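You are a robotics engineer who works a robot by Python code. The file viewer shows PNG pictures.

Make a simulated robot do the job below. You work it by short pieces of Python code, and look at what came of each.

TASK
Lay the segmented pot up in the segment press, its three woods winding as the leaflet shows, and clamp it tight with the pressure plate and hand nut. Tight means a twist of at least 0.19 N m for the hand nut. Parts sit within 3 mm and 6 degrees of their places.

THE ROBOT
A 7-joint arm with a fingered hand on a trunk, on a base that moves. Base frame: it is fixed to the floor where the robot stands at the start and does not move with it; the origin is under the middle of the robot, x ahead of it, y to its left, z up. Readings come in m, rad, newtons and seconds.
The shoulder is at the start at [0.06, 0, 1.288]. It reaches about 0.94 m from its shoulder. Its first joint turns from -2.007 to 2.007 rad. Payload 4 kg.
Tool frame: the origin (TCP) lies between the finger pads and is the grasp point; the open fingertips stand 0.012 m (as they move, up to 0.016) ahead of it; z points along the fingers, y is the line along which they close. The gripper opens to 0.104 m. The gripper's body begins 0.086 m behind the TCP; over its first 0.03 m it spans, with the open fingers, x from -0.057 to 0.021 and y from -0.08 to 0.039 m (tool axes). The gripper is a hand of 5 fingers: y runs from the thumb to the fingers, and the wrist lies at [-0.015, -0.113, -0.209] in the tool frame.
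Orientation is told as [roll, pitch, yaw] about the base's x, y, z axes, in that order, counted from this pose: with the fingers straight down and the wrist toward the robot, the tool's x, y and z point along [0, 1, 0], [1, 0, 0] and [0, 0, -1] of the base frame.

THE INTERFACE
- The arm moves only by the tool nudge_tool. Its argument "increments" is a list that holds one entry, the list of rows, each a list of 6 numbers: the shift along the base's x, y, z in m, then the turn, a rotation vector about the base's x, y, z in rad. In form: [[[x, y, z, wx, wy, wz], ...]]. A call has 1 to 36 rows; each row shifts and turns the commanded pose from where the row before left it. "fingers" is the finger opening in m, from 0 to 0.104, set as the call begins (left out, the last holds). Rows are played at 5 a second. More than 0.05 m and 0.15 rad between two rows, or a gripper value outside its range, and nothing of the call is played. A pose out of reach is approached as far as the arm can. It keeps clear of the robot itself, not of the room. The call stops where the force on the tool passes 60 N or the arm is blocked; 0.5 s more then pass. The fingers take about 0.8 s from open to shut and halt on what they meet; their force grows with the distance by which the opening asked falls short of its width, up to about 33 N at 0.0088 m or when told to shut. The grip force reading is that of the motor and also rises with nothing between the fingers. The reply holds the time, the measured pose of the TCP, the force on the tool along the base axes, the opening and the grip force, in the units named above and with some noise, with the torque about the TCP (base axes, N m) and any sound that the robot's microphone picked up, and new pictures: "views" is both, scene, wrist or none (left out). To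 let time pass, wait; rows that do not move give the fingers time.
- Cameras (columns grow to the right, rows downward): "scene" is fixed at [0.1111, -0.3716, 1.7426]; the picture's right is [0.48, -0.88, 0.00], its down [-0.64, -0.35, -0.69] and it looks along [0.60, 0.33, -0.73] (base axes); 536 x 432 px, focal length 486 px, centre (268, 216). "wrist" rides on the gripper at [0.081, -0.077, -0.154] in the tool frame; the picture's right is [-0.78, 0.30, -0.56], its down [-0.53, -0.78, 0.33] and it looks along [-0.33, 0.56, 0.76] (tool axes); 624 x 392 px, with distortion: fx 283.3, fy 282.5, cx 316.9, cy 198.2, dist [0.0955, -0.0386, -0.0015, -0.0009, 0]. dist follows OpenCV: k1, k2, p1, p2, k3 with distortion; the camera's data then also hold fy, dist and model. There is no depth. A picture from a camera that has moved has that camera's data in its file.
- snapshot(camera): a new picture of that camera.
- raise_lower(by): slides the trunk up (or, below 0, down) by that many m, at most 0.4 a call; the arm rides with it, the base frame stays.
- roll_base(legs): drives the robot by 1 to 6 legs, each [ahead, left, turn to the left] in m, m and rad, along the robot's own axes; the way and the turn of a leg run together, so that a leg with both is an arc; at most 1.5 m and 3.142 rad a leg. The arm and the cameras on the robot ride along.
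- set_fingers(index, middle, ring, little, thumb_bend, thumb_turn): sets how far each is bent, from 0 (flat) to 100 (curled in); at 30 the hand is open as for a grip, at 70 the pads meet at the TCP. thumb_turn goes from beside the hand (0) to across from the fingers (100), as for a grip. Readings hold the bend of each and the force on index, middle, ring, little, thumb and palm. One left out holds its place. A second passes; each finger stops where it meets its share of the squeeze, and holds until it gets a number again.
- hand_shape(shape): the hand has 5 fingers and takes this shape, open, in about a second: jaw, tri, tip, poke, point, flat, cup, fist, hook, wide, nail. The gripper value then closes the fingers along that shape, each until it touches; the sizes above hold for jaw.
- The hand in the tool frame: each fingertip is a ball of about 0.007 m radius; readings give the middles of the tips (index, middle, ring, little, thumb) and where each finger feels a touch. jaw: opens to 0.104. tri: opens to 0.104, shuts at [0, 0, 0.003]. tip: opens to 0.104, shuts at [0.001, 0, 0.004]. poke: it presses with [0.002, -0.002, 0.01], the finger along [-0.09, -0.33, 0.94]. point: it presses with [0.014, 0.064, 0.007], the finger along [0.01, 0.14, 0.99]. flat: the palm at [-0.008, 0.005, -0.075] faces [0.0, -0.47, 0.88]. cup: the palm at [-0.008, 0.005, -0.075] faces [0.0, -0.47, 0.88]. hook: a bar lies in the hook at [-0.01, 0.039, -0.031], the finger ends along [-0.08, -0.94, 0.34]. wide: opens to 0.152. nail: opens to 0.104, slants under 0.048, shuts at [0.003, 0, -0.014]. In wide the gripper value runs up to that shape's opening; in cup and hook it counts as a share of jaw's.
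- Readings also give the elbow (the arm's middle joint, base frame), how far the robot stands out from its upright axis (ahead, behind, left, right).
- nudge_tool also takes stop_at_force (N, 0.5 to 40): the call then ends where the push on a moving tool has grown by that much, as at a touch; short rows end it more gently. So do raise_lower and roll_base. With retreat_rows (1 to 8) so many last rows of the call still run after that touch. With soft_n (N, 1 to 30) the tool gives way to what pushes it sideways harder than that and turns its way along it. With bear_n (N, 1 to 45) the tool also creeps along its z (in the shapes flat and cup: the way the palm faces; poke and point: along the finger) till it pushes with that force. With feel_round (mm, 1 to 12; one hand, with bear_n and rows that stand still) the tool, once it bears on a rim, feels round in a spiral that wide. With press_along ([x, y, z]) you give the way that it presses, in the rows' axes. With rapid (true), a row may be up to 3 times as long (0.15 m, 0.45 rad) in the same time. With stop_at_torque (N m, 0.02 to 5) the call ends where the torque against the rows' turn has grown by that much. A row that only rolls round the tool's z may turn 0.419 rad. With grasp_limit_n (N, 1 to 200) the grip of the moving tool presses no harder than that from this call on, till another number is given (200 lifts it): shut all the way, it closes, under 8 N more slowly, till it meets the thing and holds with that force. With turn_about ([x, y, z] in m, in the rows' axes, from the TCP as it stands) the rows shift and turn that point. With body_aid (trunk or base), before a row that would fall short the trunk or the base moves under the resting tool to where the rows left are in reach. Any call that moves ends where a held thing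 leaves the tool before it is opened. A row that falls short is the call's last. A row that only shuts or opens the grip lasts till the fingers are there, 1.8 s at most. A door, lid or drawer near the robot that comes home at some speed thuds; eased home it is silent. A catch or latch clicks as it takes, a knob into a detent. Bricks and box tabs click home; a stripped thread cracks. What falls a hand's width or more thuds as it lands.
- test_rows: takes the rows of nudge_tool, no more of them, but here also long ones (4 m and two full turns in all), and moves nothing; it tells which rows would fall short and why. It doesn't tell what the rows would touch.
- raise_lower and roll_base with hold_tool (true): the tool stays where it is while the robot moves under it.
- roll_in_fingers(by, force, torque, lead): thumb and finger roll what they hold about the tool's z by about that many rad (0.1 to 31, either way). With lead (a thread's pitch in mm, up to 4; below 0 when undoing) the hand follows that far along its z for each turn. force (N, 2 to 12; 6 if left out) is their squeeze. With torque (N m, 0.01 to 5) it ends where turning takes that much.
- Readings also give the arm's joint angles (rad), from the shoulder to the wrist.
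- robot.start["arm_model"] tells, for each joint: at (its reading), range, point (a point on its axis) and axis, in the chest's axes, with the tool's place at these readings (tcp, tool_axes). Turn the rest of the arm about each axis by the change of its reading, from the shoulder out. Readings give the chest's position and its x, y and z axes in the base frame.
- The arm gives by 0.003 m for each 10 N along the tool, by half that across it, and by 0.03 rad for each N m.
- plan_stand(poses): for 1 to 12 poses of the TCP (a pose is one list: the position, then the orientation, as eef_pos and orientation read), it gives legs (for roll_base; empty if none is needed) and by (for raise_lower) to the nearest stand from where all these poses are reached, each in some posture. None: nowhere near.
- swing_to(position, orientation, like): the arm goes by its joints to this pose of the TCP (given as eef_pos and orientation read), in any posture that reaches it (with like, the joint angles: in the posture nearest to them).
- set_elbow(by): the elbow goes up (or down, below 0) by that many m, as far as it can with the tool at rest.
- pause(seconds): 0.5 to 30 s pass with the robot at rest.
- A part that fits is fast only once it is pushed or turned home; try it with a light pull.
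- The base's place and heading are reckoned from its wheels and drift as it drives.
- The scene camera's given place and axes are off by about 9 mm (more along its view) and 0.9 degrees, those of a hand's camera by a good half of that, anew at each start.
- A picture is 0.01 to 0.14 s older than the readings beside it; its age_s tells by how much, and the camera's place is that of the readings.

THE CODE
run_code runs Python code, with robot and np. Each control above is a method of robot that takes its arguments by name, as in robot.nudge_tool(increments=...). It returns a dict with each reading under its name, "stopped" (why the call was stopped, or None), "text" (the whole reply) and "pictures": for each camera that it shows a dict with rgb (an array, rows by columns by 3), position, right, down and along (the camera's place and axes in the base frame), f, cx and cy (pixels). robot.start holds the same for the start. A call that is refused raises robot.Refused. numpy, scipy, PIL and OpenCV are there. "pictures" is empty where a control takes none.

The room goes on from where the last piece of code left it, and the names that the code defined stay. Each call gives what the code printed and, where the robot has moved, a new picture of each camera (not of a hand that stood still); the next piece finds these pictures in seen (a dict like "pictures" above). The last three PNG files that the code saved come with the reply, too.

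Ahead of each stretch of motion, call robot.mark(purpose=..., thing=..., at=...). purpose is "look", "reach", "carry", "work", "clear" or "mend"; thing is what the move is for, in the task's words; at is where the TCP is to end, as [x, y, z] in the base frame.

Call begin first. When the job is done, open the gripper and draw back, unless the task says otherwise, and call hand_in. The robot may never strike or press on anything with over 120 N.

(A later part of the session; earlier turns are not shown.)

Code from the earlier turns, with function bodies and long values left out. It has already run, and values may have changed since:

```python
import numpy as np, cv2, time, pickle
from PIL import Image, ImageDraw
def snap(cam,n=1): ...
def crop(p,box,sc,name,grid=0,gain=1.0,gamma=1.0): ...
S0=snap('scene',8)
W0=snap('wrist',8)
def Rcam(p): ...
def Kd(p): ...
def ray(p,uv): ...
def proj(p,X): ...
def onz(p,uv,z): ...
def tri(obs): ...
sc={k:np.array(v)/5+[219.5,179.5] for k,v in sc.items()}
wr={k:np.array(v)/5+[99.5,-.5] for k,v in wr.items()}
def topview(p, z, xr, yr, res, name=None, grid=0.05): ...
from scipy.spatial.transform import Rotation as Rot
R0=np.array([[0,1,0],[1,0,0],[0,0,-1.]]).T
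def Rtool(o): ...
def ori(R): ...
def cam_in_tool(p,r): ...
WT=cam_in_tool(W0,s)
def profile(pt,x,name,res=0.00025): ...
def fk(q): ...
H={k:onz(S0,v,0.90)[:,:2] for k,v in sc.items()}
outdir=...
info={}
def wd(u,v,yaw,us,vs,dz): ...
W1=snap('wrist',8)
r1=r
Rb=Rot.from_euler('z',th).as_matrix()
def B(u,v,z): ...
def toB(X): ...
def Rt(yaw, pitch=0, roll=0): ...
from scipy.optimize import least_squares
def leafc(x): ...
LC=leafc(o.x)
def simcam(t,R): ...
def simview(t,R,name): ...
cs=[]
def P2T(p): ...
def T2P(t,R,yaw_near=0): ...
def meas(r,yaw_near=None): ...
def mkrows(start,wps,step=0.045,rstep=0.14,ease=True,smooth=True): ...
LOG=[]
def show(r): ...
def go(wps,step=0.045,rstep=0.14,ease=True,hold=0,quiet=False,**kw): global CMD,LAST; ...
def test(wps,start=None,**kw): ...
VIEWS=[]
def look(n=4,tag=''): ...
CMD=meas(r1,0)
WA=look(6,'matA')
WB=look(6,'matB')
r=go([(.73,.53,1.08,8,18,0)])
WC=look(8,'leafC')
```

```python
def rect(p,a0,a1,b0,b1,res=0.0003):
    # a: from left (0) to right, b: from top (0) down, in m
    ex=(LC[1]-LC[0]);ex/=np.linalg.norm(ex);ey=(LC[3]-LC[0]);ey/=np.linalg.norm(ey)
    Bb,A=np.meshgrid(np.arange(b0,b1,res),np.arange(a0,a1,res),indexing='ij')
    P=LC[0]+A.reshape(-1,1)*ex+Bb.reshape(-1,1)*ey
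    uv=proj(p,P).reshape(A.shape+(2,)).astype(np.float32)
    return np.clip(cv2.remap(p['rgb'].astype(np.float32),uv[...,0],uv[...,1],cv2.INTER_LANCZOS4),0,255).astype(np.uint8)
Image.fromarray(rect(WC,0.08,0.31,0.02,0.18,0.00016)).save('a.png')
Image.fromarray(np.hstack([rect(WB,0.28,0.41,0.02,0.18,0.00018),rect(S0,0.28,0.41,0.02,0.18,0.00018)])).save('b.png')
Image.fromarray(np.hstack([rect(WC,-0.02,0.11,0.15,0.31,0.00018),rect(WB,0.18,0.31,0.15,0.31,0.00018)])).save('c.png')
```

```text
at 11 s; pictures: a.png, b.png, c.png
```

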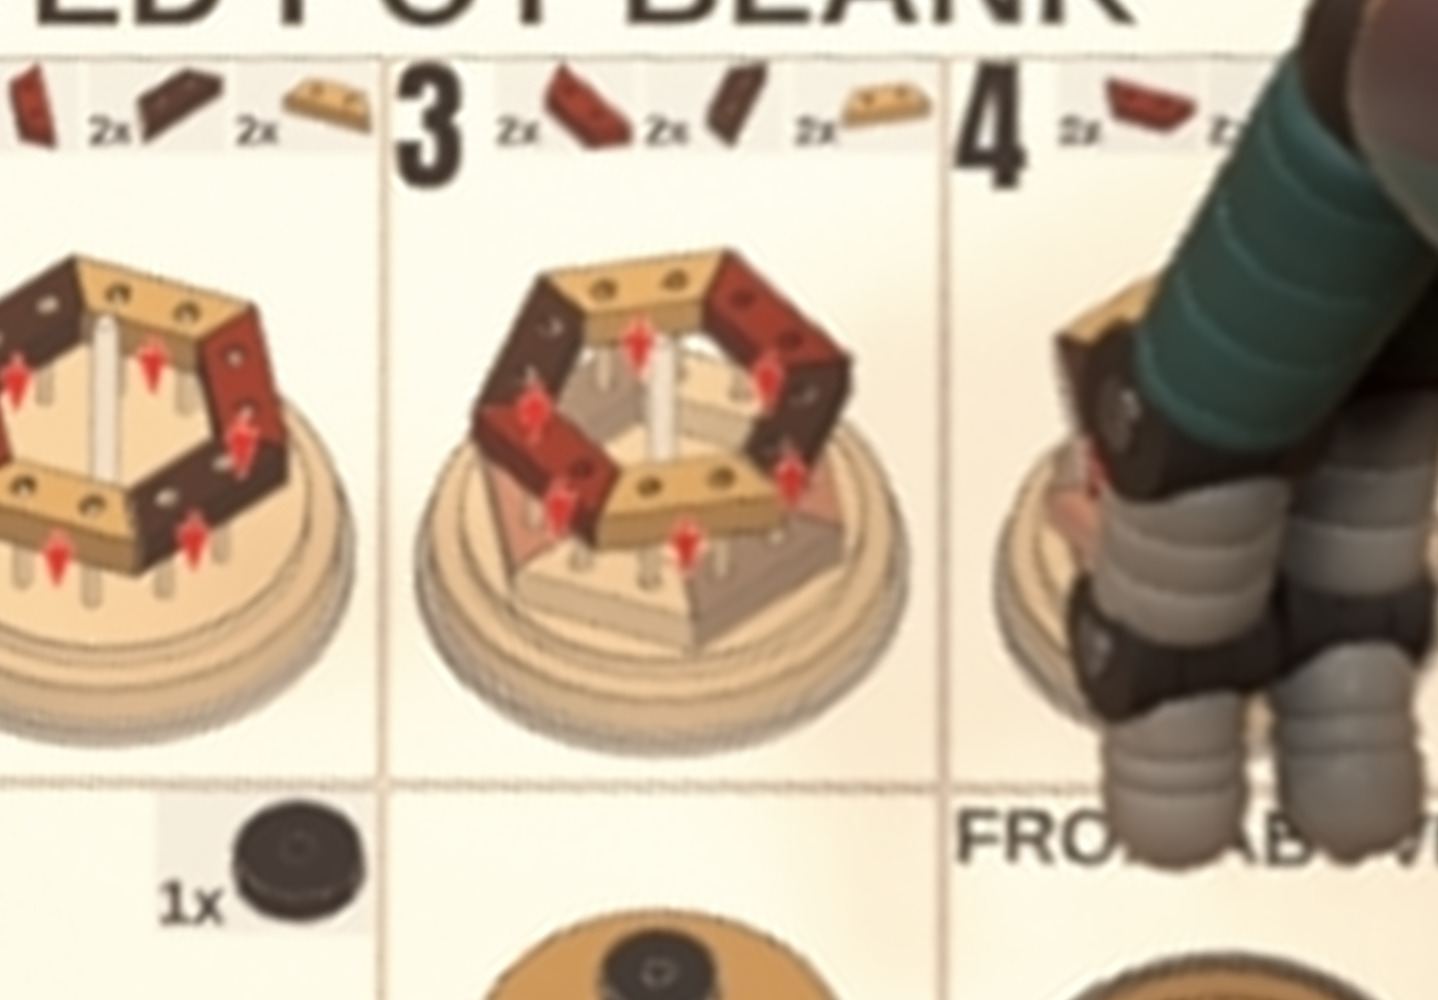

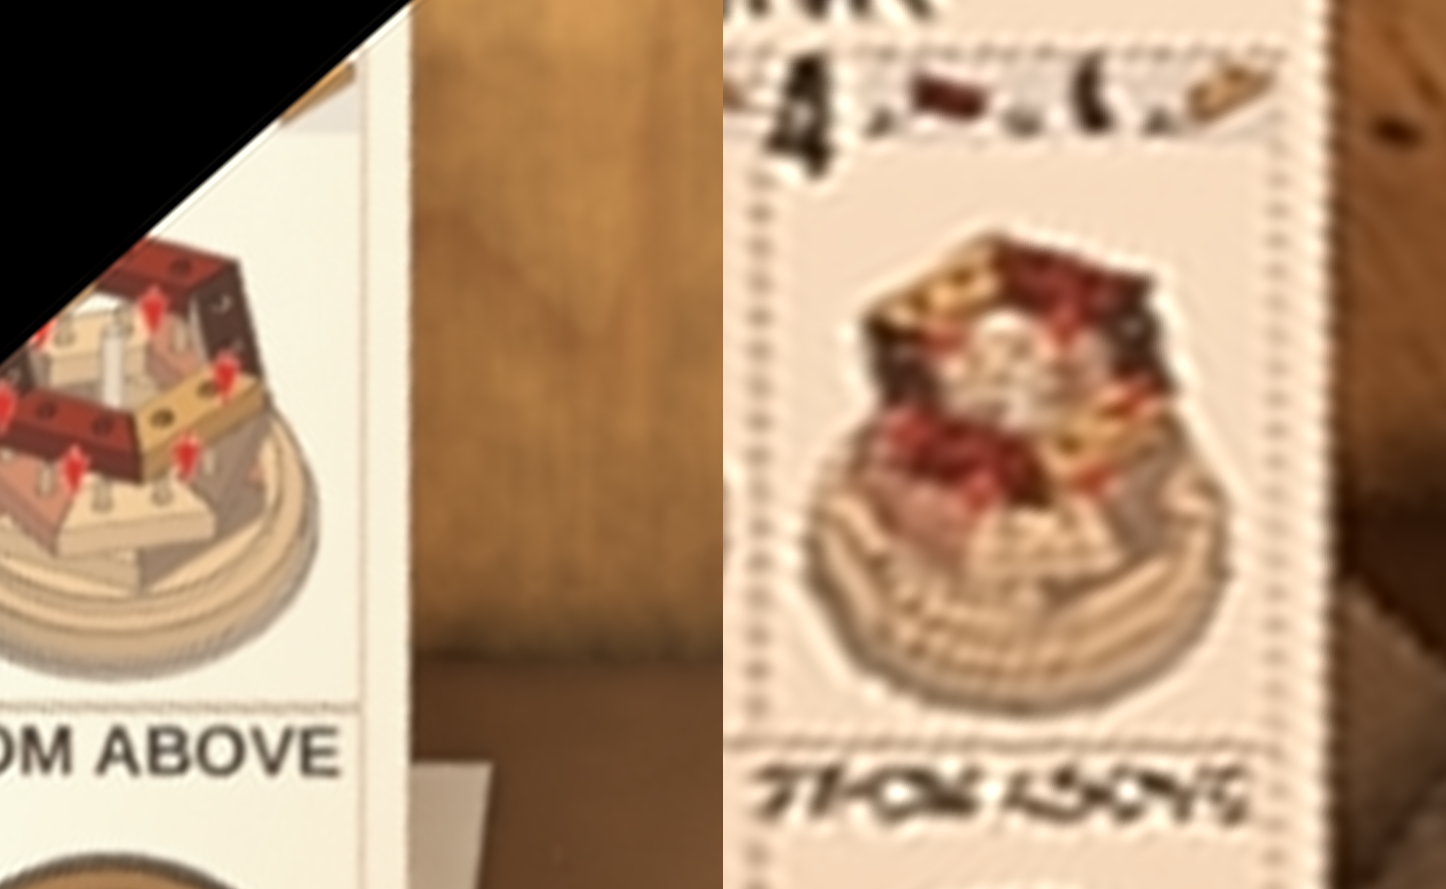

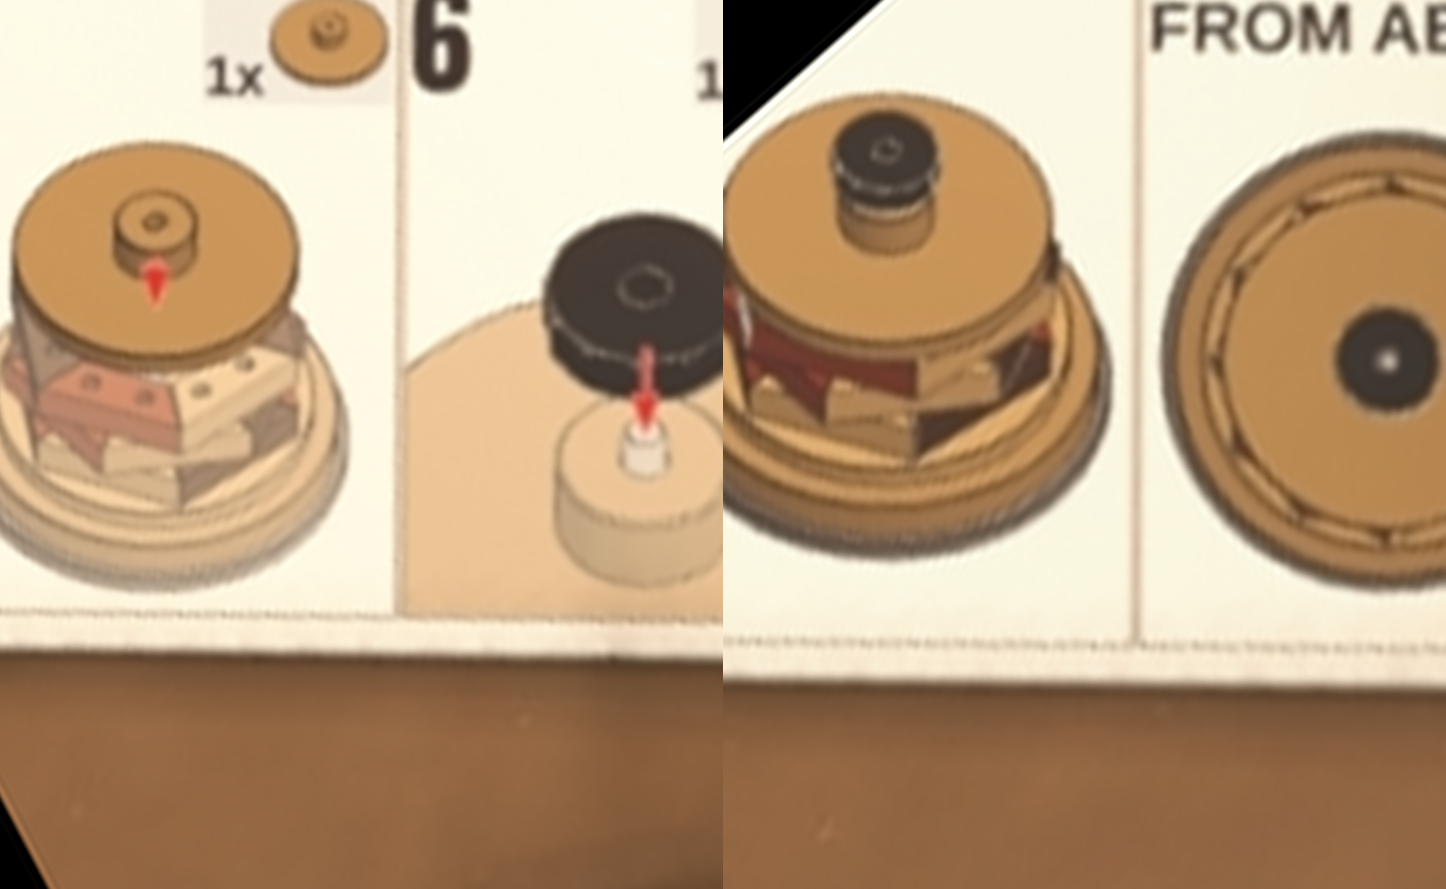

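```python
for p,r_ in((W1,r1),):
    p['eef']=np.array(r_['eef_pos']);p['ori']=np.array(r_['orientation']);p['tag']='W1'
cs=[cam_in_tool(p,{'orientation':p['ori'],'eef_pos':p['eef']}) for p in (W1,WA,WB,WC)]+[WT]
for k in('position','right','down','along'): print(k,np.mean([c[k] for c in cs],0),np.std([c[k] for c in cs],0))
def darkblob(p,uv,rad):
    g=p['rgb'].astype(np.float32)@np.array([.5,.35,.15],np.float32)
    uv=np.array(uv,float)
    for it in range(4):
        n=int(rad*8*(2.2 if it==0 else 1.7)); xs=np.arange(-n,n+1)/8
        X,Y=np.meshgrid(xs,xs)
        a=cv2.remap(g,(X+uv[0]).astype(np.float32),(Y+uv[1]).astype(np.float32),cv2.INTER_CUBIC)
        rr=np.hypot(X,Y); 
        if it==0:
            b=cv2.GaussianBlur(a,(0,0),rad*4)-cv2.GaussianBlur(a,(0,0),rad*12); b[rr>rad*1.5]=1e9; i=np.unravel_index(b.argmin(),b.shape); uv+=[X[i],Y[i]];continue
        bg=np.median(a[(rr>rad*1.25)&(rr<rad*1.7)]); lo=a[rr<rad*.7].min()
        m=(a<lo+0.55*(bg-lo))&(rr<rad*1.6)
        nl,lab=cv2.connectedComponents(m.astype(np.uint8)); 
        i=np.unravel_index(np.where(rr<rad*.7,a,1e9).argmin(),a.shape); m=lab==lab[i]
        uv+=[X[m].mean(),Y[m].mean()]
    return uv,np.sqrt(m.sum()/64/np.pi),(bg-lo)/bg
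man={'A':{'L1':[None,(40,354)],'D1':[(259,227),(313,261)],'D2':[(444,343),(489,370)],'D3':[(340,467),(394,495)],'L2':[(274,545),(334,572)],'L3':[(488,439),(521,475)],'R1':[(585,291),(617,318)],'R2':[(667,278),(696,300)],'L4':[(617,404),(655,412)],'D4':[(738,342),(753,323)],'R3':[(788,384),(801,366)],'R4':[(759,417),None],'D5':[(740,475),None],'L5':[(719,516),None],'R5':[(648,537),(674,571)],'R6':[(505,638),(557,631)],'L6':[(637,715),(677,735)],'D6':[None,(739,637)],'nut':[(271,340)],'plate':[(461,148)]},
'B':{'L1':[(454,830),(484,765)],'D1':[(612,589),(650,613)],'D3':[(692,832),(732,855)],'L3':[(786,772),(814,807)],'R1':[(827,594),None],'D5':[(970,766),(992,774)],'L5':[(962,819),(990,836)],'R5':[(916,858),(942,894)],'nut':[(635,707)],'plate':[(738,480)]},
'C':{'plate':[(973,789)]}}
OBS=[]  # (view, name, idx, uv)
for key,p in(('A',WA),('B',WB),('C',WC)):
    for k,l in man[key].items():
        for i,uv in enumerate(l):
            if uv is None: continue
            uv=np.array(uv)/2.4-.5
            X=onz(p,uv,0.895)[0]; rad=0.003*283/((X-p['position'])@p['along'])*(1.4 if k in('nut','plate') else 1)
            u2,ra,c=darkblob(p,uv,rad); OBS.append((p,k,i,u2))
            if np.linalg.norm(u2-uv)>0.8: print(key,k,i,uv,u2,ra,c)
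for p,dd in((S0,sc),(W0,wr)):
    for k,l in dd.items():
        for i,uv in enumerate(l):
            u2,ra,c=darkblob(p,uv,1.6); OBS.append((p,k,i,u2))
            if np.linalg.norm(u2-uv)>0.6: print(k,i,uv,u2,ra,c)
from collections import defaultdict
g=defaultdict(list)
for p,k,i,uv in OBS:
    if p is WA or p is WB or p is WC: g[k,i].append((p,uv))
for k,l in g.items():
    if len(l)>1:
        X,e=tri(l);print(k,toB(X),np.round(e,4))
Image.fromarray(np.hstack([rect(WC,0.29,0.40,0.17,0.29,0.00015),rect(WB,0.29,0.40,0.17,0.29,0.00015)])).save('c.png')
crop(W1,(0,0,312,216),4.5,'a.png',20)
```

```text
position [ 0.0819 -0.0761 -0.154 ] [0.0007 0.0004 0.0005]
right [-0.7756  0.2959 -0.5576] [0.0007 0.0007 0.0009]
down [-0.5351 -0.7767  0.3321] [0.0007 0.0006 0.0008]
along [-0.3348  0.556   0.7607] [0.0011 0.0006 0.0006]
A L6 0 [264.9167 297.4167] [265.3775 298.0981] 2.3400693922949216 0.66893506
B D3 0 [287.8333 346.1667] [287.8541 347.0076] 2.519187042636836 0.89518785
B L3 1 [338.6667 335.75  ] [339.1493 336.4176] 2.0009351656551724 0.62428576
B D5 0 [403.6667 318.6667] [402.7405 318.7964] 1.5337890997712424 0.5836037
('L1', 1) [0.6687 0.2897 0.878 ] [0.0008 0.0008]
('D1', 0) [0.7821 0.275  0.8791] [0.0014 0.0014]
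('D1', 1) [0.7818 0.247  0.88  ] [0.0013 0.0013]
('D3', 0) [0.6855 0.1726 0.881 ] [0.0008 0.0008]
('D3', 1) [0.6856 0.1447 0.8814] [0.0008 0.0008]
('L3', 0) [0.7416 0.1232 0.8821] [0.0012 0.0012]
('L3', 1) [0.7319 0.0969 0.8825] [0.001 0.001]
('R1', 0) [0.8772 0.1266 0.8825] [0.0014 0.0014]
('D5', 0) [ 0.8209 -0.0322  0.884 ] [0.0015 0.0015]
('L5', 0) [ 0.7809 -0.029   0.885 ] [0.0012 0.0012]
('R5', 0) [0.7384 0.0107 0.8842] [0.0009 0.0009]
('R5', 1) [ 0.7274 -0.0145  0.8848] [0.0009 0.0009]
('nut', 0) [0.7268 0.2328 0.8835] [0.001 0.001]
('plate', 0) [0.9046 0.2336 0.8953] [0.0028 0.0007 0.0021]
at 11 s; pictures: c.png, a.png
```

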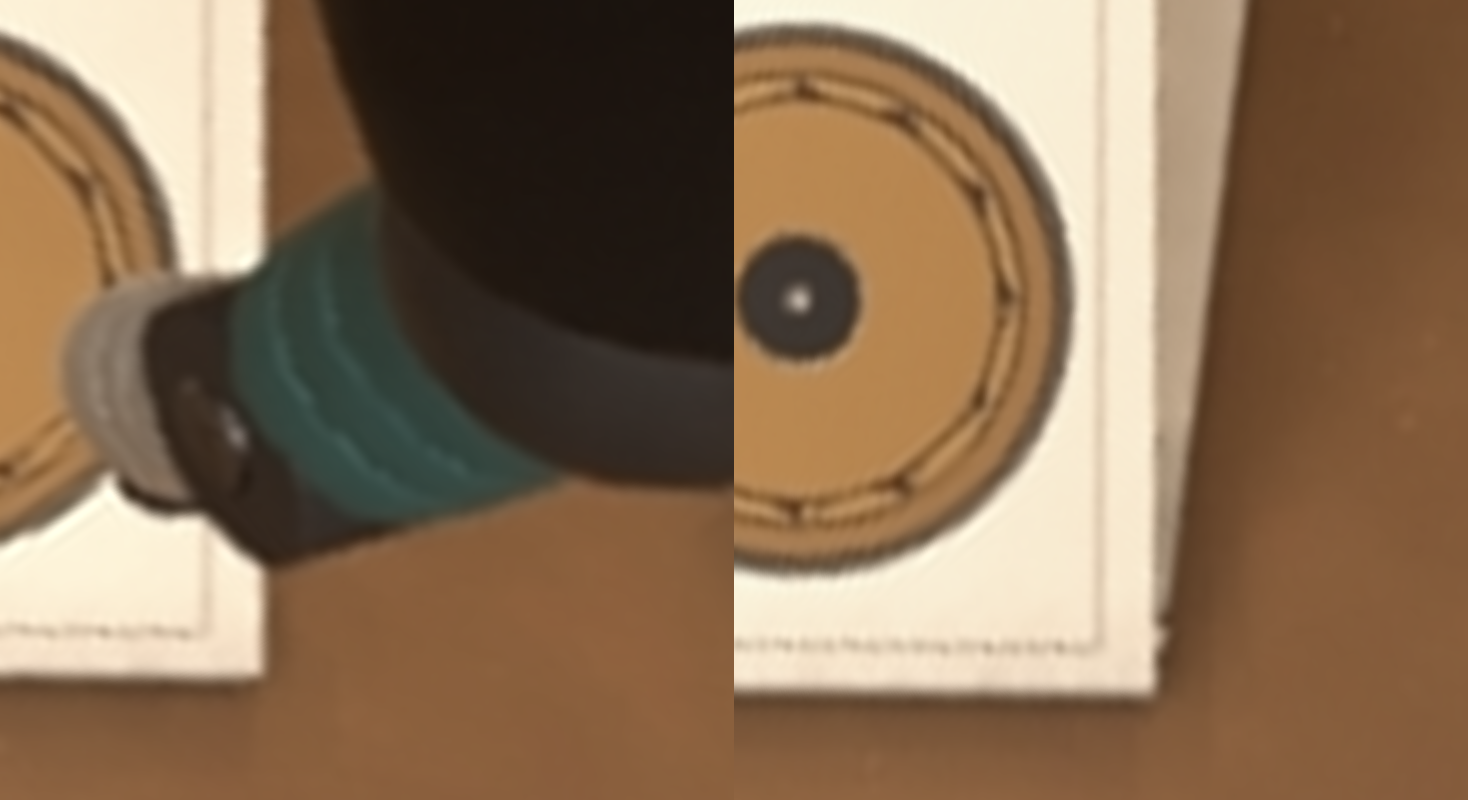

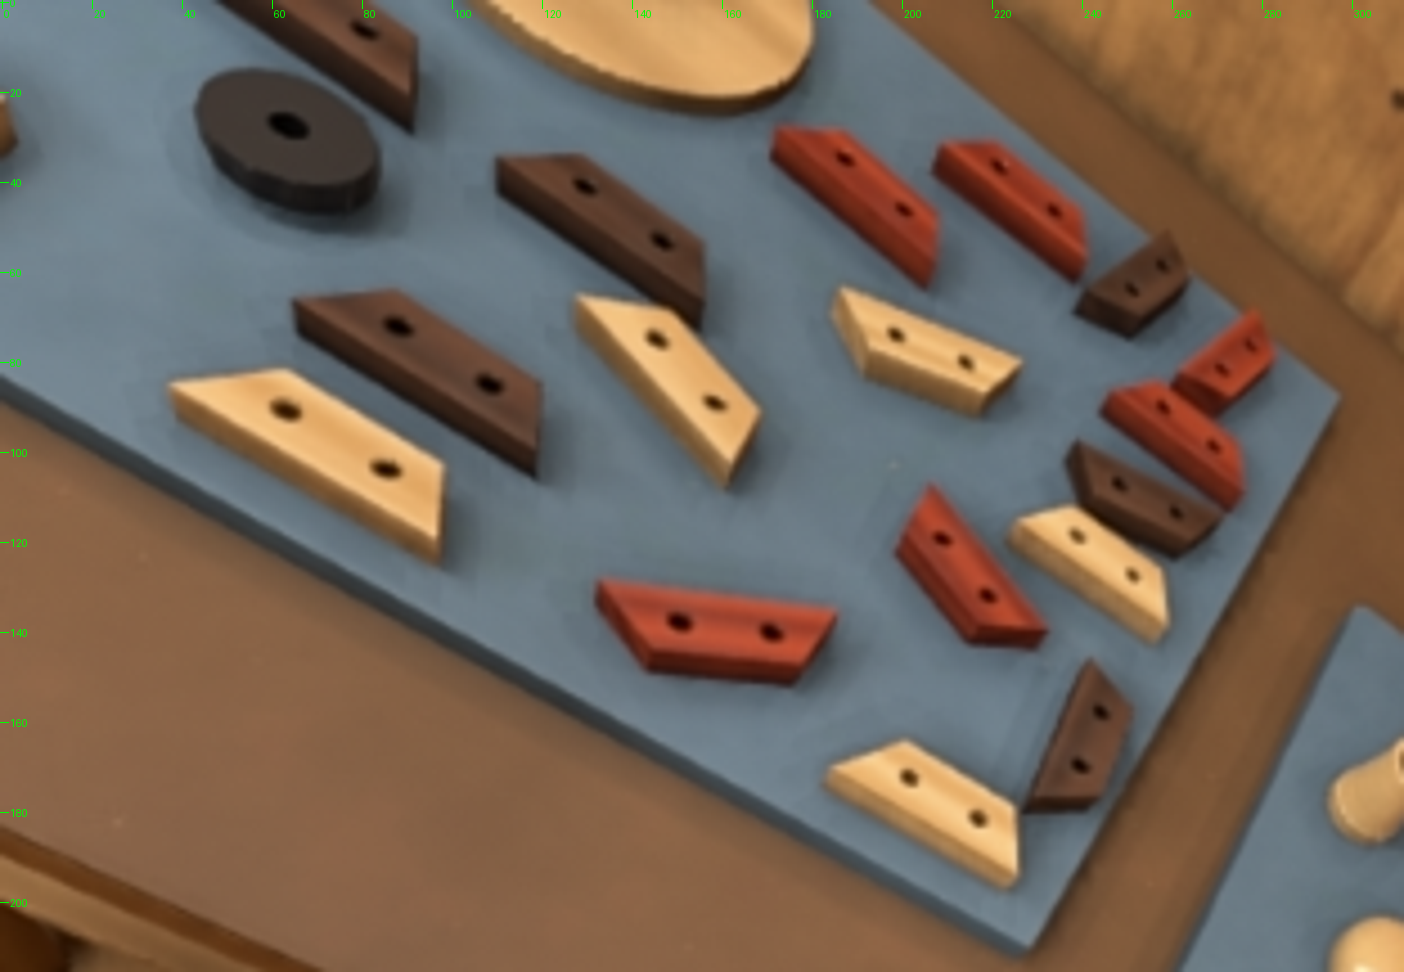

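```python
m1={'D1':[None,(365,28)],'D2':[(586,187),(662,240)],'D3':[(398,326),(488,384)],'L2':[(286,409),(386,469)],'L3':[(657,339),(715,402)],'R1':[(845,158),(904,209)],'R2':[(999,166),(1054,210)],'L4':[(896,334),(965,362)],'D4':[(1132,289),(1162,265)],'R3':[(1221,369),(1251,345)],'R4':[(1163,407),(1214,446)],'D5':[(1119,484),(1176,513)],'L5':[(1077,536),(1133,575)],'R5':[(942,538),(987,595)],'R6':[(679,622),(771,632)],'L6':[(909,777),(978,818)],'D6':[(1080,765),(1101,712)],'nut':[(288,125)]}
for k,l in m1.items():
    for i,uv in enumerate(l):
        if uv is None: continue
        uv=np.array(uv)/4.5-.5
        X=onz(W1,uv,0.885)[0]; rad=0.003*283/((X-W1['position'])@W1['along'])*(1.4 if k in('nut','plate') else 1)
        u2,ra,c=darkblob(W1,uv,rad); OBS.append((W1,k,i,u2))
        if np.linalg.norm(u2-uv)>0.5: print(k,i,uv,u2,ra,c)
cp=np.mean([c['position'] for c in cs[:4]],0); cR=Rot.from_matrix([Rcam(c) for c in cs[:4]]).mean().as_matrix()
WT=dict(WT);WT['position']=cp;WT['right'],WT['down'],WT['along']=cR.T
def sphere_outline(p,c,r,n=60):
    v=np.array(c)-p['position'];D=np.linalg.norm(v);v/=D
    a=np.cross(v,[0.3,0.1,1]);a/=np.linalg.norm(a);b=np.cross(v,a)
    t=np.linspace(0,2*np.pi,n);rr=r*np.sqrt(1-(r/D)**2)
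    return np.array(c)-v*r*r/D+rr*(np.outer(np.cos(t),a)+np.outer(np.sin(t),b))
def overlay(p,box,sc,name,curves=(),pts=(),grid=10,col=(0,255,0),**kw):
    im=crop(p,box,sc,name,grid,**kw); d=ImageDraw.Draw(im)
    f=lambda uv:[((x-box[0]+.5)*sc,(y-box[1]+.5)*sc) for x,y in uv]
    for c in curves: d.line(f(c),fill=col)
    for x,y in f(pts): d.ellipse([x-1.5,y-1.5,x+1.5,y+1.5],fill=(0,255,255))
    im.save(name);return im
tips=np.mean([v['tips'] for v in (WA,WB,WC)],0);print(tips)
overlay(WC,(280,180,380,320),8,'a.png',[proj(WT,sphere_outline(WT,tips[i],0.007)) for i in(0,1,4)])
overlay(WB,(280,180,380,320),8,'b.png',[proj(WT,sphere_outline(WT,tips[i],0.007)) for i in(0,1,4)])
crop(WC,(0,212,170,392),7,'c.png',10)
```

```text
D1 1 [80.6111  5.7222] [80.4318  6.3765] 1.939081104684904 0.8837002
[[ 0.0089  0.0241  0.0045]
 [-0.0085  0.0237  0.0032]
 [-0.0247 -0.0069 -0.0548]
 [-0.0352 -0.0072 -0.0619]
 [ 0.0004 -0.0247  0.0027]]
at 11 s; pictures: a.png, b.png, c.png
```

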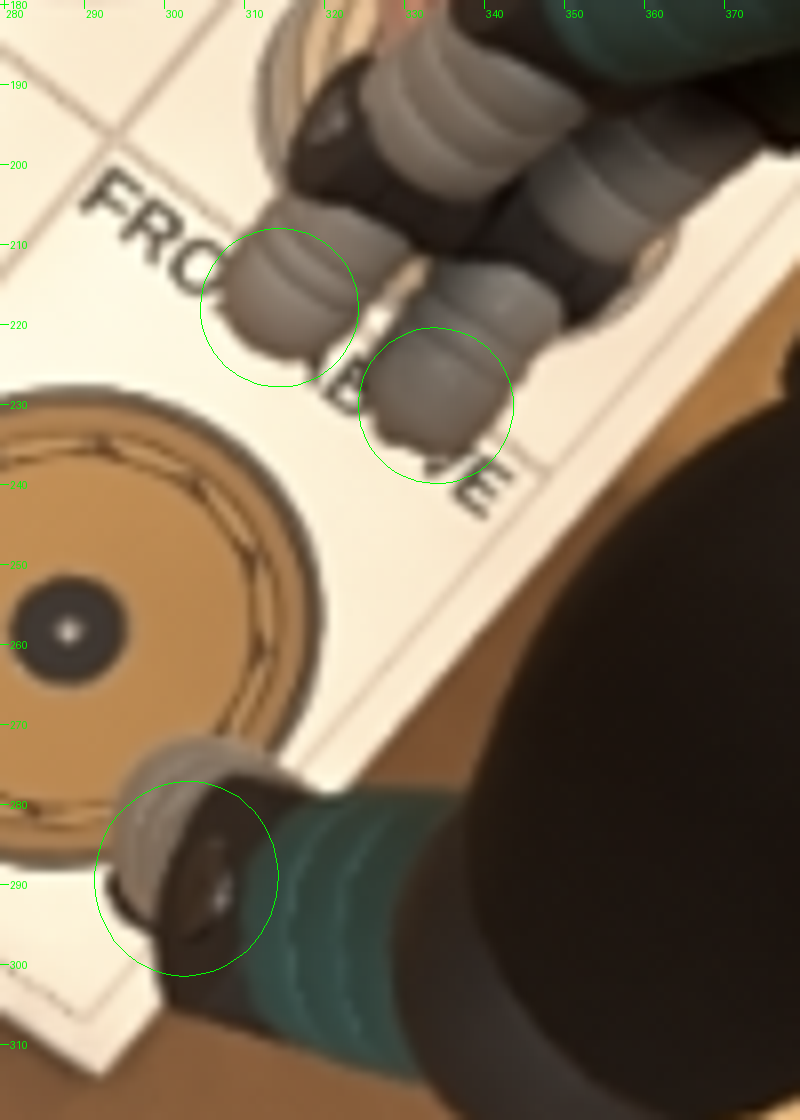

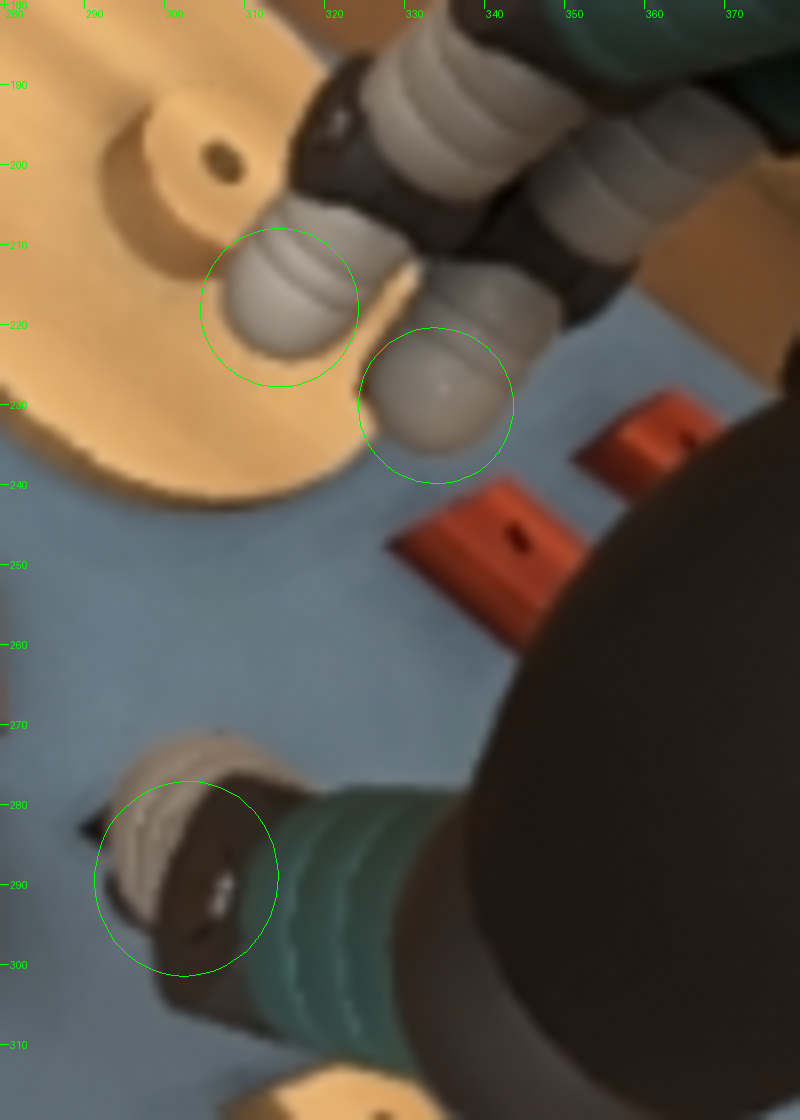

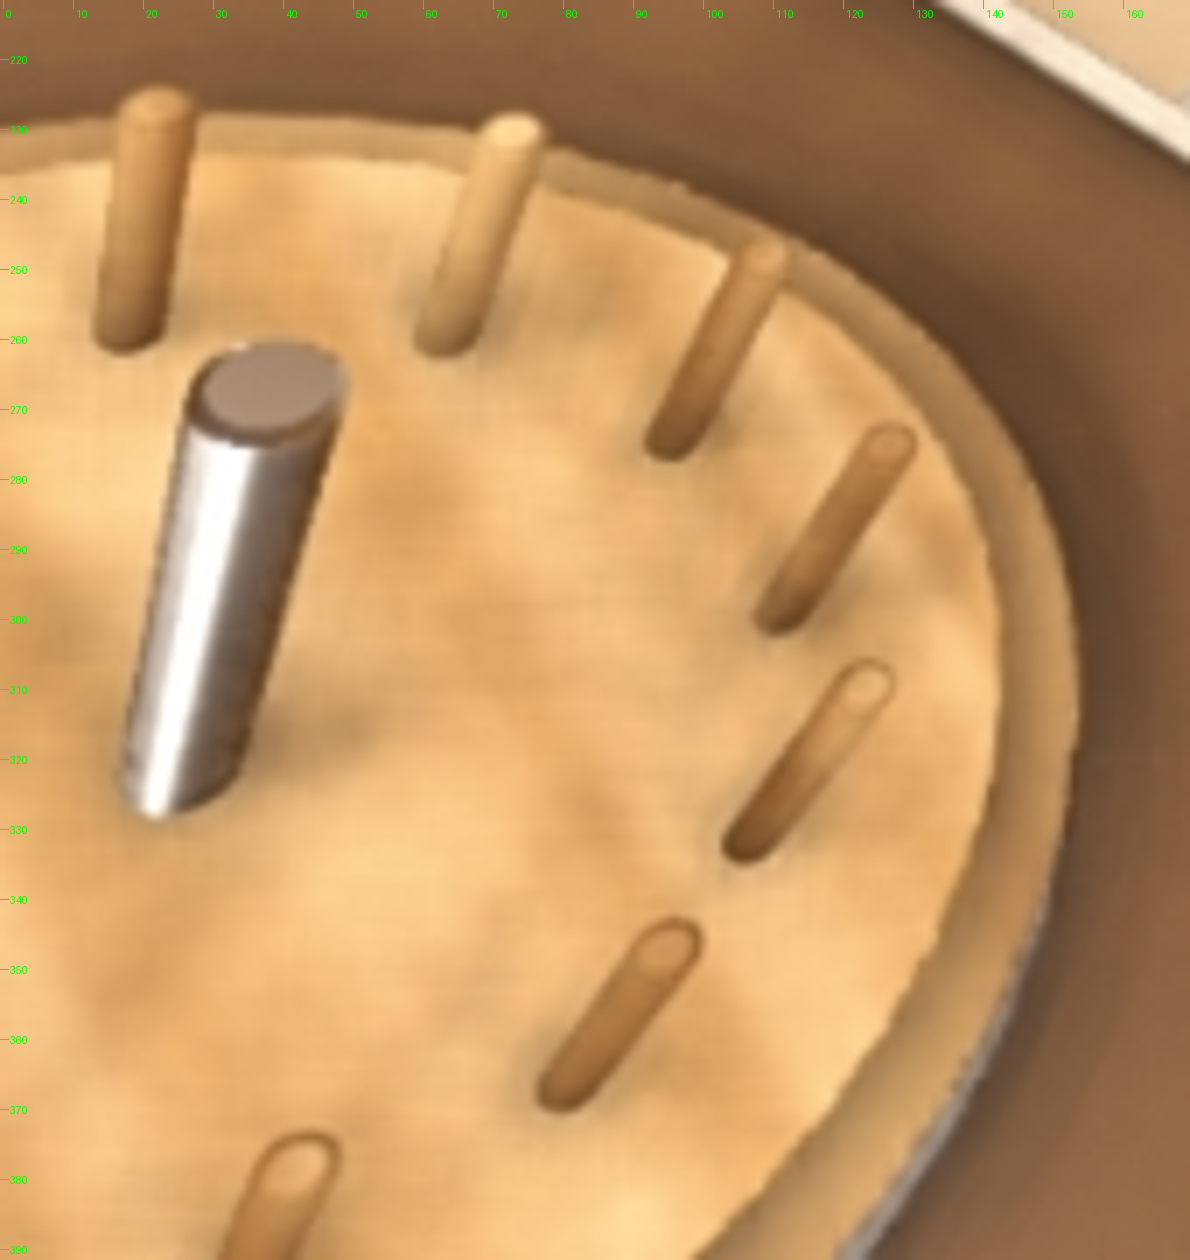

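```python
def corr(p,m,dw=None):
    # m: mount correction (camera frame: 3 shift, 3 rot); dw: world correction about camera position
    q=dict(p);R=Rcam(p);R=Rot.from_matrix(R).as_matrix()
    pos=p['position']+R@m[:3];R=R@Rot.from_rotvec(m[3:]).as_matrix()
    if dw is not None: pos=pos+dw[:3];R=Rot.from_rotvec(dw[3:]).as_matrix()@R
    q['position']=pos;q['right'],q['down'],q['along']=R.T;return q
names=list(outdir)
POBS=[] # (view,kind,k,uv)
f7=lambda x:np.array(x)/7+[-.5,211.5]
for j,uv in enumerate([(158,108),(513,131),(762,256),(889,442),(869,682),(674,940),(303,1157)]): POBS.append((WC,'top',-j,f7(uv),0.4))
for j,uv in enumerate([(129,333),(447,337),(673,440),(780,612),(749,840),(566,1087)]): POBS.append((WC,'base',-j,f7(uv),0.6))
POBS+=[(WC,'rtop',0,f7((272,385)),0.4),(WC,'rbase',0,f7((181,778)),0.8)]
f10=lambda x:np.array(x)/10+[129.5,124.5]
POBS+=[(S0,'rtop',0,f10((455,182)),0.6),(S0,'rbase',0,f10((512,455)),0.8)]
print(toB(onz(WC,[o[3] for o in POBS[7:13]]+[POBS[14][3]],0.895)))
def presspt(pp,kind,k):
    u,v,z,a0,R,hp,hr=pp
    if kind=='rtop':return B(u,v,z+hr)
    if kind=='rbase':return B(u,v,z)
    a=a0+k*np.pi/6
    return B(u+R*np.cos(a),v+R*np.sin(a),z+(hp if kind=='top' else 0))
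TIE=[('knot',[(WA,np.array((890,216))/2.4-.5),(WB,np.array((1441,309))/2.4-.5),(S0,np.array((1250,585))/2.5-.5)]),
('knot2',[(WB,np.array((896,215))/2.4-.5),(S0,np.array((1005,345))/2.5-.5)]),
('lf',[(WB,np.array((426,410))/2.4-.5),(WC,np.array((292,314.))),(WA,np.array((43,25))/2.4-.5)])]
for n_,l in TIE[:2]:
    for i,(p,uv) in enumerate(l): l[i]=(p,darkblob(p,uv,2.2)[0])
    print(n_,tri(l))
def holes(s3,z,d):
    u,v,a=s3;t=np.array([-np.sin(a),np.cos(a)])*d/2
    return np.array([B(u+t[0],v+t[1],z),B(u-t[0],v-t[1],z)])
sg0={};order={}
for k in names:
    u,v,a=info[k];sg0[k]=np.array([u+0.02,v+0.015,np.radians(a)])
    hh=holes([u,v,np.radians(a)],0.9,0.027); order[k]=0 if np.linalg.norm(hh[0,:2]-H[k][0])<0.01 else 1
BAV=[W1,WA,WB,WC]
def unpack(x):
    i=0
    def take(n):
        nonlocal i;i+=n;return x[i-n:i]
    d=dict(m=take(6),s0=take(6),w0=take(6),z=take(1)[0],d=take(1)[0],pp=take(7),nut=take(3),plate=take(3))
    d['sg']={k:take(3) for k in names};d['tie']=[take(3) for _ in TIE];d['dv']=[take(6) for _ in BAV];return d
def cams(d):
    C={id(S0):corr(S0,np.zeros(6),d['s0']),id(W0):corr(W0,d['m'],d['w0'])}
    for p,dv in zip(BAV,d['dv']):C[id(p)]=corr(p,d['m'],dv)
    return C
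def res(x,parts=False):
    d=unpack(x);C=cams(d);r1_=[];r2=[];r3=[]
    for p,k,i,uv in OBS:
        X=B(*d[k]) if k in('nut','plate') else holes(d['sg'][k],d['z'],d['d'])[i^order[k]]
        r1_.append((proj(C[id(p)],X)[0]-uv)/0.25)
    for p,kind,k,uv,sg in POBS: r2.append((proj(C[id(p)],presspt(d['pp'],kind,k))[0]-uv)/sg)
    for (n_,l),X in zip(TIE,d['tie']):
        for p,uv in l:r3.append((proj(C[id(p)],X)[0]-uv)/0.5)
    wt=corr(WT,d['m']); r4=(proj(wt,tips[[0,1,4]])-np.array([[315.8,215.7],[334,227.8],[304.5,283.5]]))/np.array([[1.5],[1.5],[3]])
    pr=[d['m']/([.003]*3+[.006]*3),d['s0']/([.012]*3+[.012]*3),d['w0']/[.01,.01,.001,.001,.001,.01]]+[dv/([.0003]*3+[.0005]*3) for dv in d['dv']]
    if parts:return map(np.array,(r1_,r2,r3,r4))
    return np.concatenate([np.ravel(r1_),np.ravel(r2),np.ravel(r3),r4.ravel()]+pr)
x0=np.r_[np.zeros(18),0.882,0.028,[.67,.62,.895,0.2,.054,.05,.09],[.727,.233,.883],[.905,.233,.895],np.concatenate([sg0[k] for k in names]),np.concatenate([tri(l)[0] for _,l in TIE]),np.zeros(6*len(BAV))]
o=least_squares(res,x0,loss='soft_l1',x_scale=0.001,max_nfev=30);D=unpack(o.x)
cov=np.linalg.inv(o.jac.T@o.jac);SD=unpack(np.sqrt(np.diag(cov)))
for k in('m','s0','w0','z','d','pp','nut','plate','dv'):print(k,D[k],SD[k] if k!='dv' else '')
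for k in names:print(k,D['sg'][k][:2],np.degrees(D['sg'][k][2]).round(1))
a,b_,c,e=res(o.x,True);print(np.sqrt((a**2).mean()),np.abs(a).max(),b_.T,c.T,e)
```

```text
[[0.7128 0.6931 0.895 ]
 [0.7288 0.6715 0.895 ]
 [0.7313 0.6447 0.895 ]
 [0.7203 0.6206 0.895 ]
 [0.6981 0.6049 0.895 ]
 [0.6712 0.6021 0.895 ]
 [0.6794 0.6526 0.895 ]]
knot (array([ 0.853 , -0.3876,  1.1323]), [np.float64(0.08206082258859487), np.float64(0.1292903808649443), np.float64(0.09216117647709064)])
knot2 (array([ 1.093 , -0.2013,  1.0323]), [np.float64(0.009020338961688202), np.float64(0.009020338961688362)])
m [ 0.0029  0.0032 -0.0004 -0.0022 -0.0046  0.0061] [0.002  0.0015 0.0026 0.0018 0.0015 0.0016]
s0 [-0.0012 -0.003   0.0029  0.0082 -0.0071  0.0001] [0.0026 0.0032 0.0033 0.0025 0.0026 0.0022]
w0 [-0.0042  0.0014 -0.0003  0.0001  0.0003 -0.0054] [0.0013 0.0011 0.0007 0.0009 0.0009 0.001 ]
z 0.8804503892383998 0.0026595863585754543
d 0.02788846597962971 9.69762367002669e-05
pp [0.6959 0.6475 0.899  0.2148 0.0368 0.0615 0.0708] [0.0188 0.0141 0.067  0.7997 0.0105 0.0129 0.0549]
nut [0.7239 0.2305 0.8839] [0.0019 0.0022 0.0027]
plate [0.901  0.2304 0.8938] [0.0021 0.0024 0.0026]
dv [array([ 0.0003,  0.0003,  0.0005,  0.0004, -0.0009, -0.0001]), array([ 0.    , -0.0002,  0.0001, -0.0003, -0.0001,  0.    ]), array([-0.    , -0.0015, -0.0022,  0.0001,  0.0003,  0.0004]), array([-0.0016,  0.    , -0.    , -0.0001,  0.0003, -0.0008])] 
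L1 [0.652  0.2856] 97.4
D1 [0.7786 0.2583] -179.3
D2 [0.7787 0.1565] -178.8
D3 [0.6827 0.1566] 179.5
L2 [0.635  0.1566] -179.8
L3 [0.734  0.1076] 161.0
R1 [0.8733 0.1095] 175.3
R2 [0.9332 0.0672] -178.6
L4 [0.8166 0.0539] 23.8
D4 [0.9392 0.0055] 79.9
R3 [ 0.9351 -0.0478] 79.4
R4 [ 0.8746 -0.047 ] -179.5
D5 [ 0.8217 -0.049 ] 15.7
L5 [ 0.779  -0.0469] -178.3
R5 [ 0.7305 -0.0054] -23.6
R6 [0.6496 0.0439] 33.1
L6 [ 0.6349 -0.0469] -178.9
D6 [ 0.6934 -0.0807] 97.2
0.45305557503302996 2.264270945027647 [[ 198.5201  127.4774   61.0918   -0.6258  -51.4889  -75.1592  -47.3451  113.6082   70.6145   29.2265   -7.4016  -35.3431  -45.9697   79.0955
    37.4761   10.6175    5.1381]
 [  -4.2942   24.3363   31.5396   24.1306   -6.5198  -63.9807 -144.8795    2.2853   21.9403   28.6951   24.532     5.1613  -30.9408  -17.719
   -29.1226   -2.1275   -9.4704]] [[ 119.6109 -127.2847  -50.0687   -0.3479    0.4943    0.1657    0.3417   -0.1922]
 [ -58.3701  175.2514  -65.1498    0.0816    0.2371    1.9625   -0.5722   -0.0782]] [[-2.6818 -1.9739]
 [-1.7141 -1.9152]
 [-1.4888 -0.1785]]
at 11 s; pictures: none, as the robot has not moved
```

```python
TIE=TIE[1:]
x0=np.r_[np.zeros(18),0.882,0.028,[.679,.652,.895,np.radians(50),.054,.045,.08],[.727,.233,.883],[.905,.233,.895],np.concatenate([D['sg'][k] for k in names]),np.concatenate([tri(l)[0] for _,l in TIE]),np.zeros(6*len(BAV))]
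o=least_squares(res,x0,x_scale=0.001,max_nfev=15)
o=least_squares(res,o.x,loss='soft_l1',x_scale=0.001,max_nfev=30);D=unpack(o.x)
cov=np.linalg.inv(o.jac.T@o.jac);SD=unpack(np.sqrt(np.diag(cov)))
for k in('m','s0','w0','z','d','pp','nut','plate','dv'):print(k,D[k],SD[k] if k!='dv' else '')
for k in names:print(k,D['sg'][k][:2],np.degrees(D['sg'][k][2]).round(1))
a,b_,c,e=res(o.x,True);print(np.sqrt((a**2).mean()),np.abs(a).max(),b_.T,c.T,e)
C=cams(D)
def pinlines(c,pp): return [proj(c,[presspt(pp,'base',k),presspt(pp,'top',k)]) for k in range(12)]+[proj(c,[presspt(pp,'rbase',0),presspt(pp,'rtop',0)])]
overlay(S0,(140,130,230,210),12,'a.png',pinlines(C[id(S0)],D['pp']))
overlay(WC,(0,212,170,392),6,'b.png',pinlines(C[id(WC)],D['pp']))
Image.fromarray(np.hstack([np.array(topview(C[id(p)],D['z'],(0.66,0.74),(-0.05,0.05),0.00015)) for p in(WA,WB)])).save('c.png')
```

```text
m [ 0.0009  0.0016 -0.0035  0.0008 -0.0072  0.0069] [0.0008 0.0008 0.003  0.0014 0.0011 0.0014]
s0 [-0.0052 -0.0058 -0.0003  0.0149 -0.0136  0.0031] [0.0019 0.0026 0.003  0.0022 0.0022 0.0018]
w0 [-0.0029  0.0003 -0.0009 -0.0003  0.0001 -0.005 ] [0.0011 0.0009 0.0007 0.0009 0.0009 0.001 ]
z 0.8815285248901289 0.0026188544227736315
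d 0.02798275810333735 8.471568921586002e-05
pp [0.6803 0.6585 0.8798 0.8875 0.0545 0.0541 0.0989] [0.0029 0.0013 0.005  0.0024 0.0007 0.001  0.0015]
nut [0.7233 0.2361 0.8852] [0.0021 0.0014 0.0026]
plate [0.9014 0.2366 0.895 ] [0.0023 0.0016 0.0026]
dv [array([ 0.0001,  0.    ,  0.0001,  0.0001, -0.0001, -0.0002]), array([-0.0001, -0.    ,  0.0001, -0.0001,  0.    ,  0.0001]), array([ 0.0001,  0.    , -0.0004,  0.0002,  0.0001,  0.0001]), array([-0.0001, -0.    ,  0.    , -0.0001, -0.    , -0.    ])] 
L1 [0.6511 0.2915] 96.6
D1 [0.7785 0.2643] -180.1
D2 [0.7785 0.1621] -180.1
D3 [0.6822 0.1619] 180.2
L2 [0.6343 0.1618] -179.6
L3 [0.7336 0.1129] 159.9
R1 [0.8734 0.1152] 174.6
R2 [0.9334 0.0729] -179.1
L4 [0.8164 0.0593] 23.0
D4 [0.9392 0.0111] 80.6
R3 [ 0.9351 -0.0423] 80.0
R4 [ 0.8743 -0.0417] -179.8
D5 [ 0.8214 -0.0438] 13.9
L5 [ 0.7786 -0.0418] -179.7
R5 [ 0.7302 -0.0003] -23.3
R6 [0.649  0.0488] 33.7
L6 [ 0.6343 -0.0422] -179.8
D6 [ 0.6929 -0.0759] 97.5
0.2818906550576952 1.0248554253028033 [[ 0.3439 -0.0399  1.0643  0.2334 -0.9933 -1.0565  0.0154 -0.1288 -0.7721 -0.6229 -0.0297  0.7953  1.3708 -0.1148  0.4438  0.9323 -0.0367]
 [-0.2414  0.5564 -1.4218 -0.2324 -0.3533  0.6024  0.698   0.4964  0.9862  0.2471  0.282  -0.7565 -1.7185  0.208  -1.4032 -2.3833  0.5587]] [[-0.0197  0.0073  0.6163 -0.3252 -0.2615]
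 [ 0.0636 -0.0978  2.3028 -0.5363 -0.3072]] [[-0.2271 -0.0727]
 [ 0.519  -0.1614]
 [-0.0306  0.4996]]
at 11 s; pictures: a.png, b.png, c.png
```

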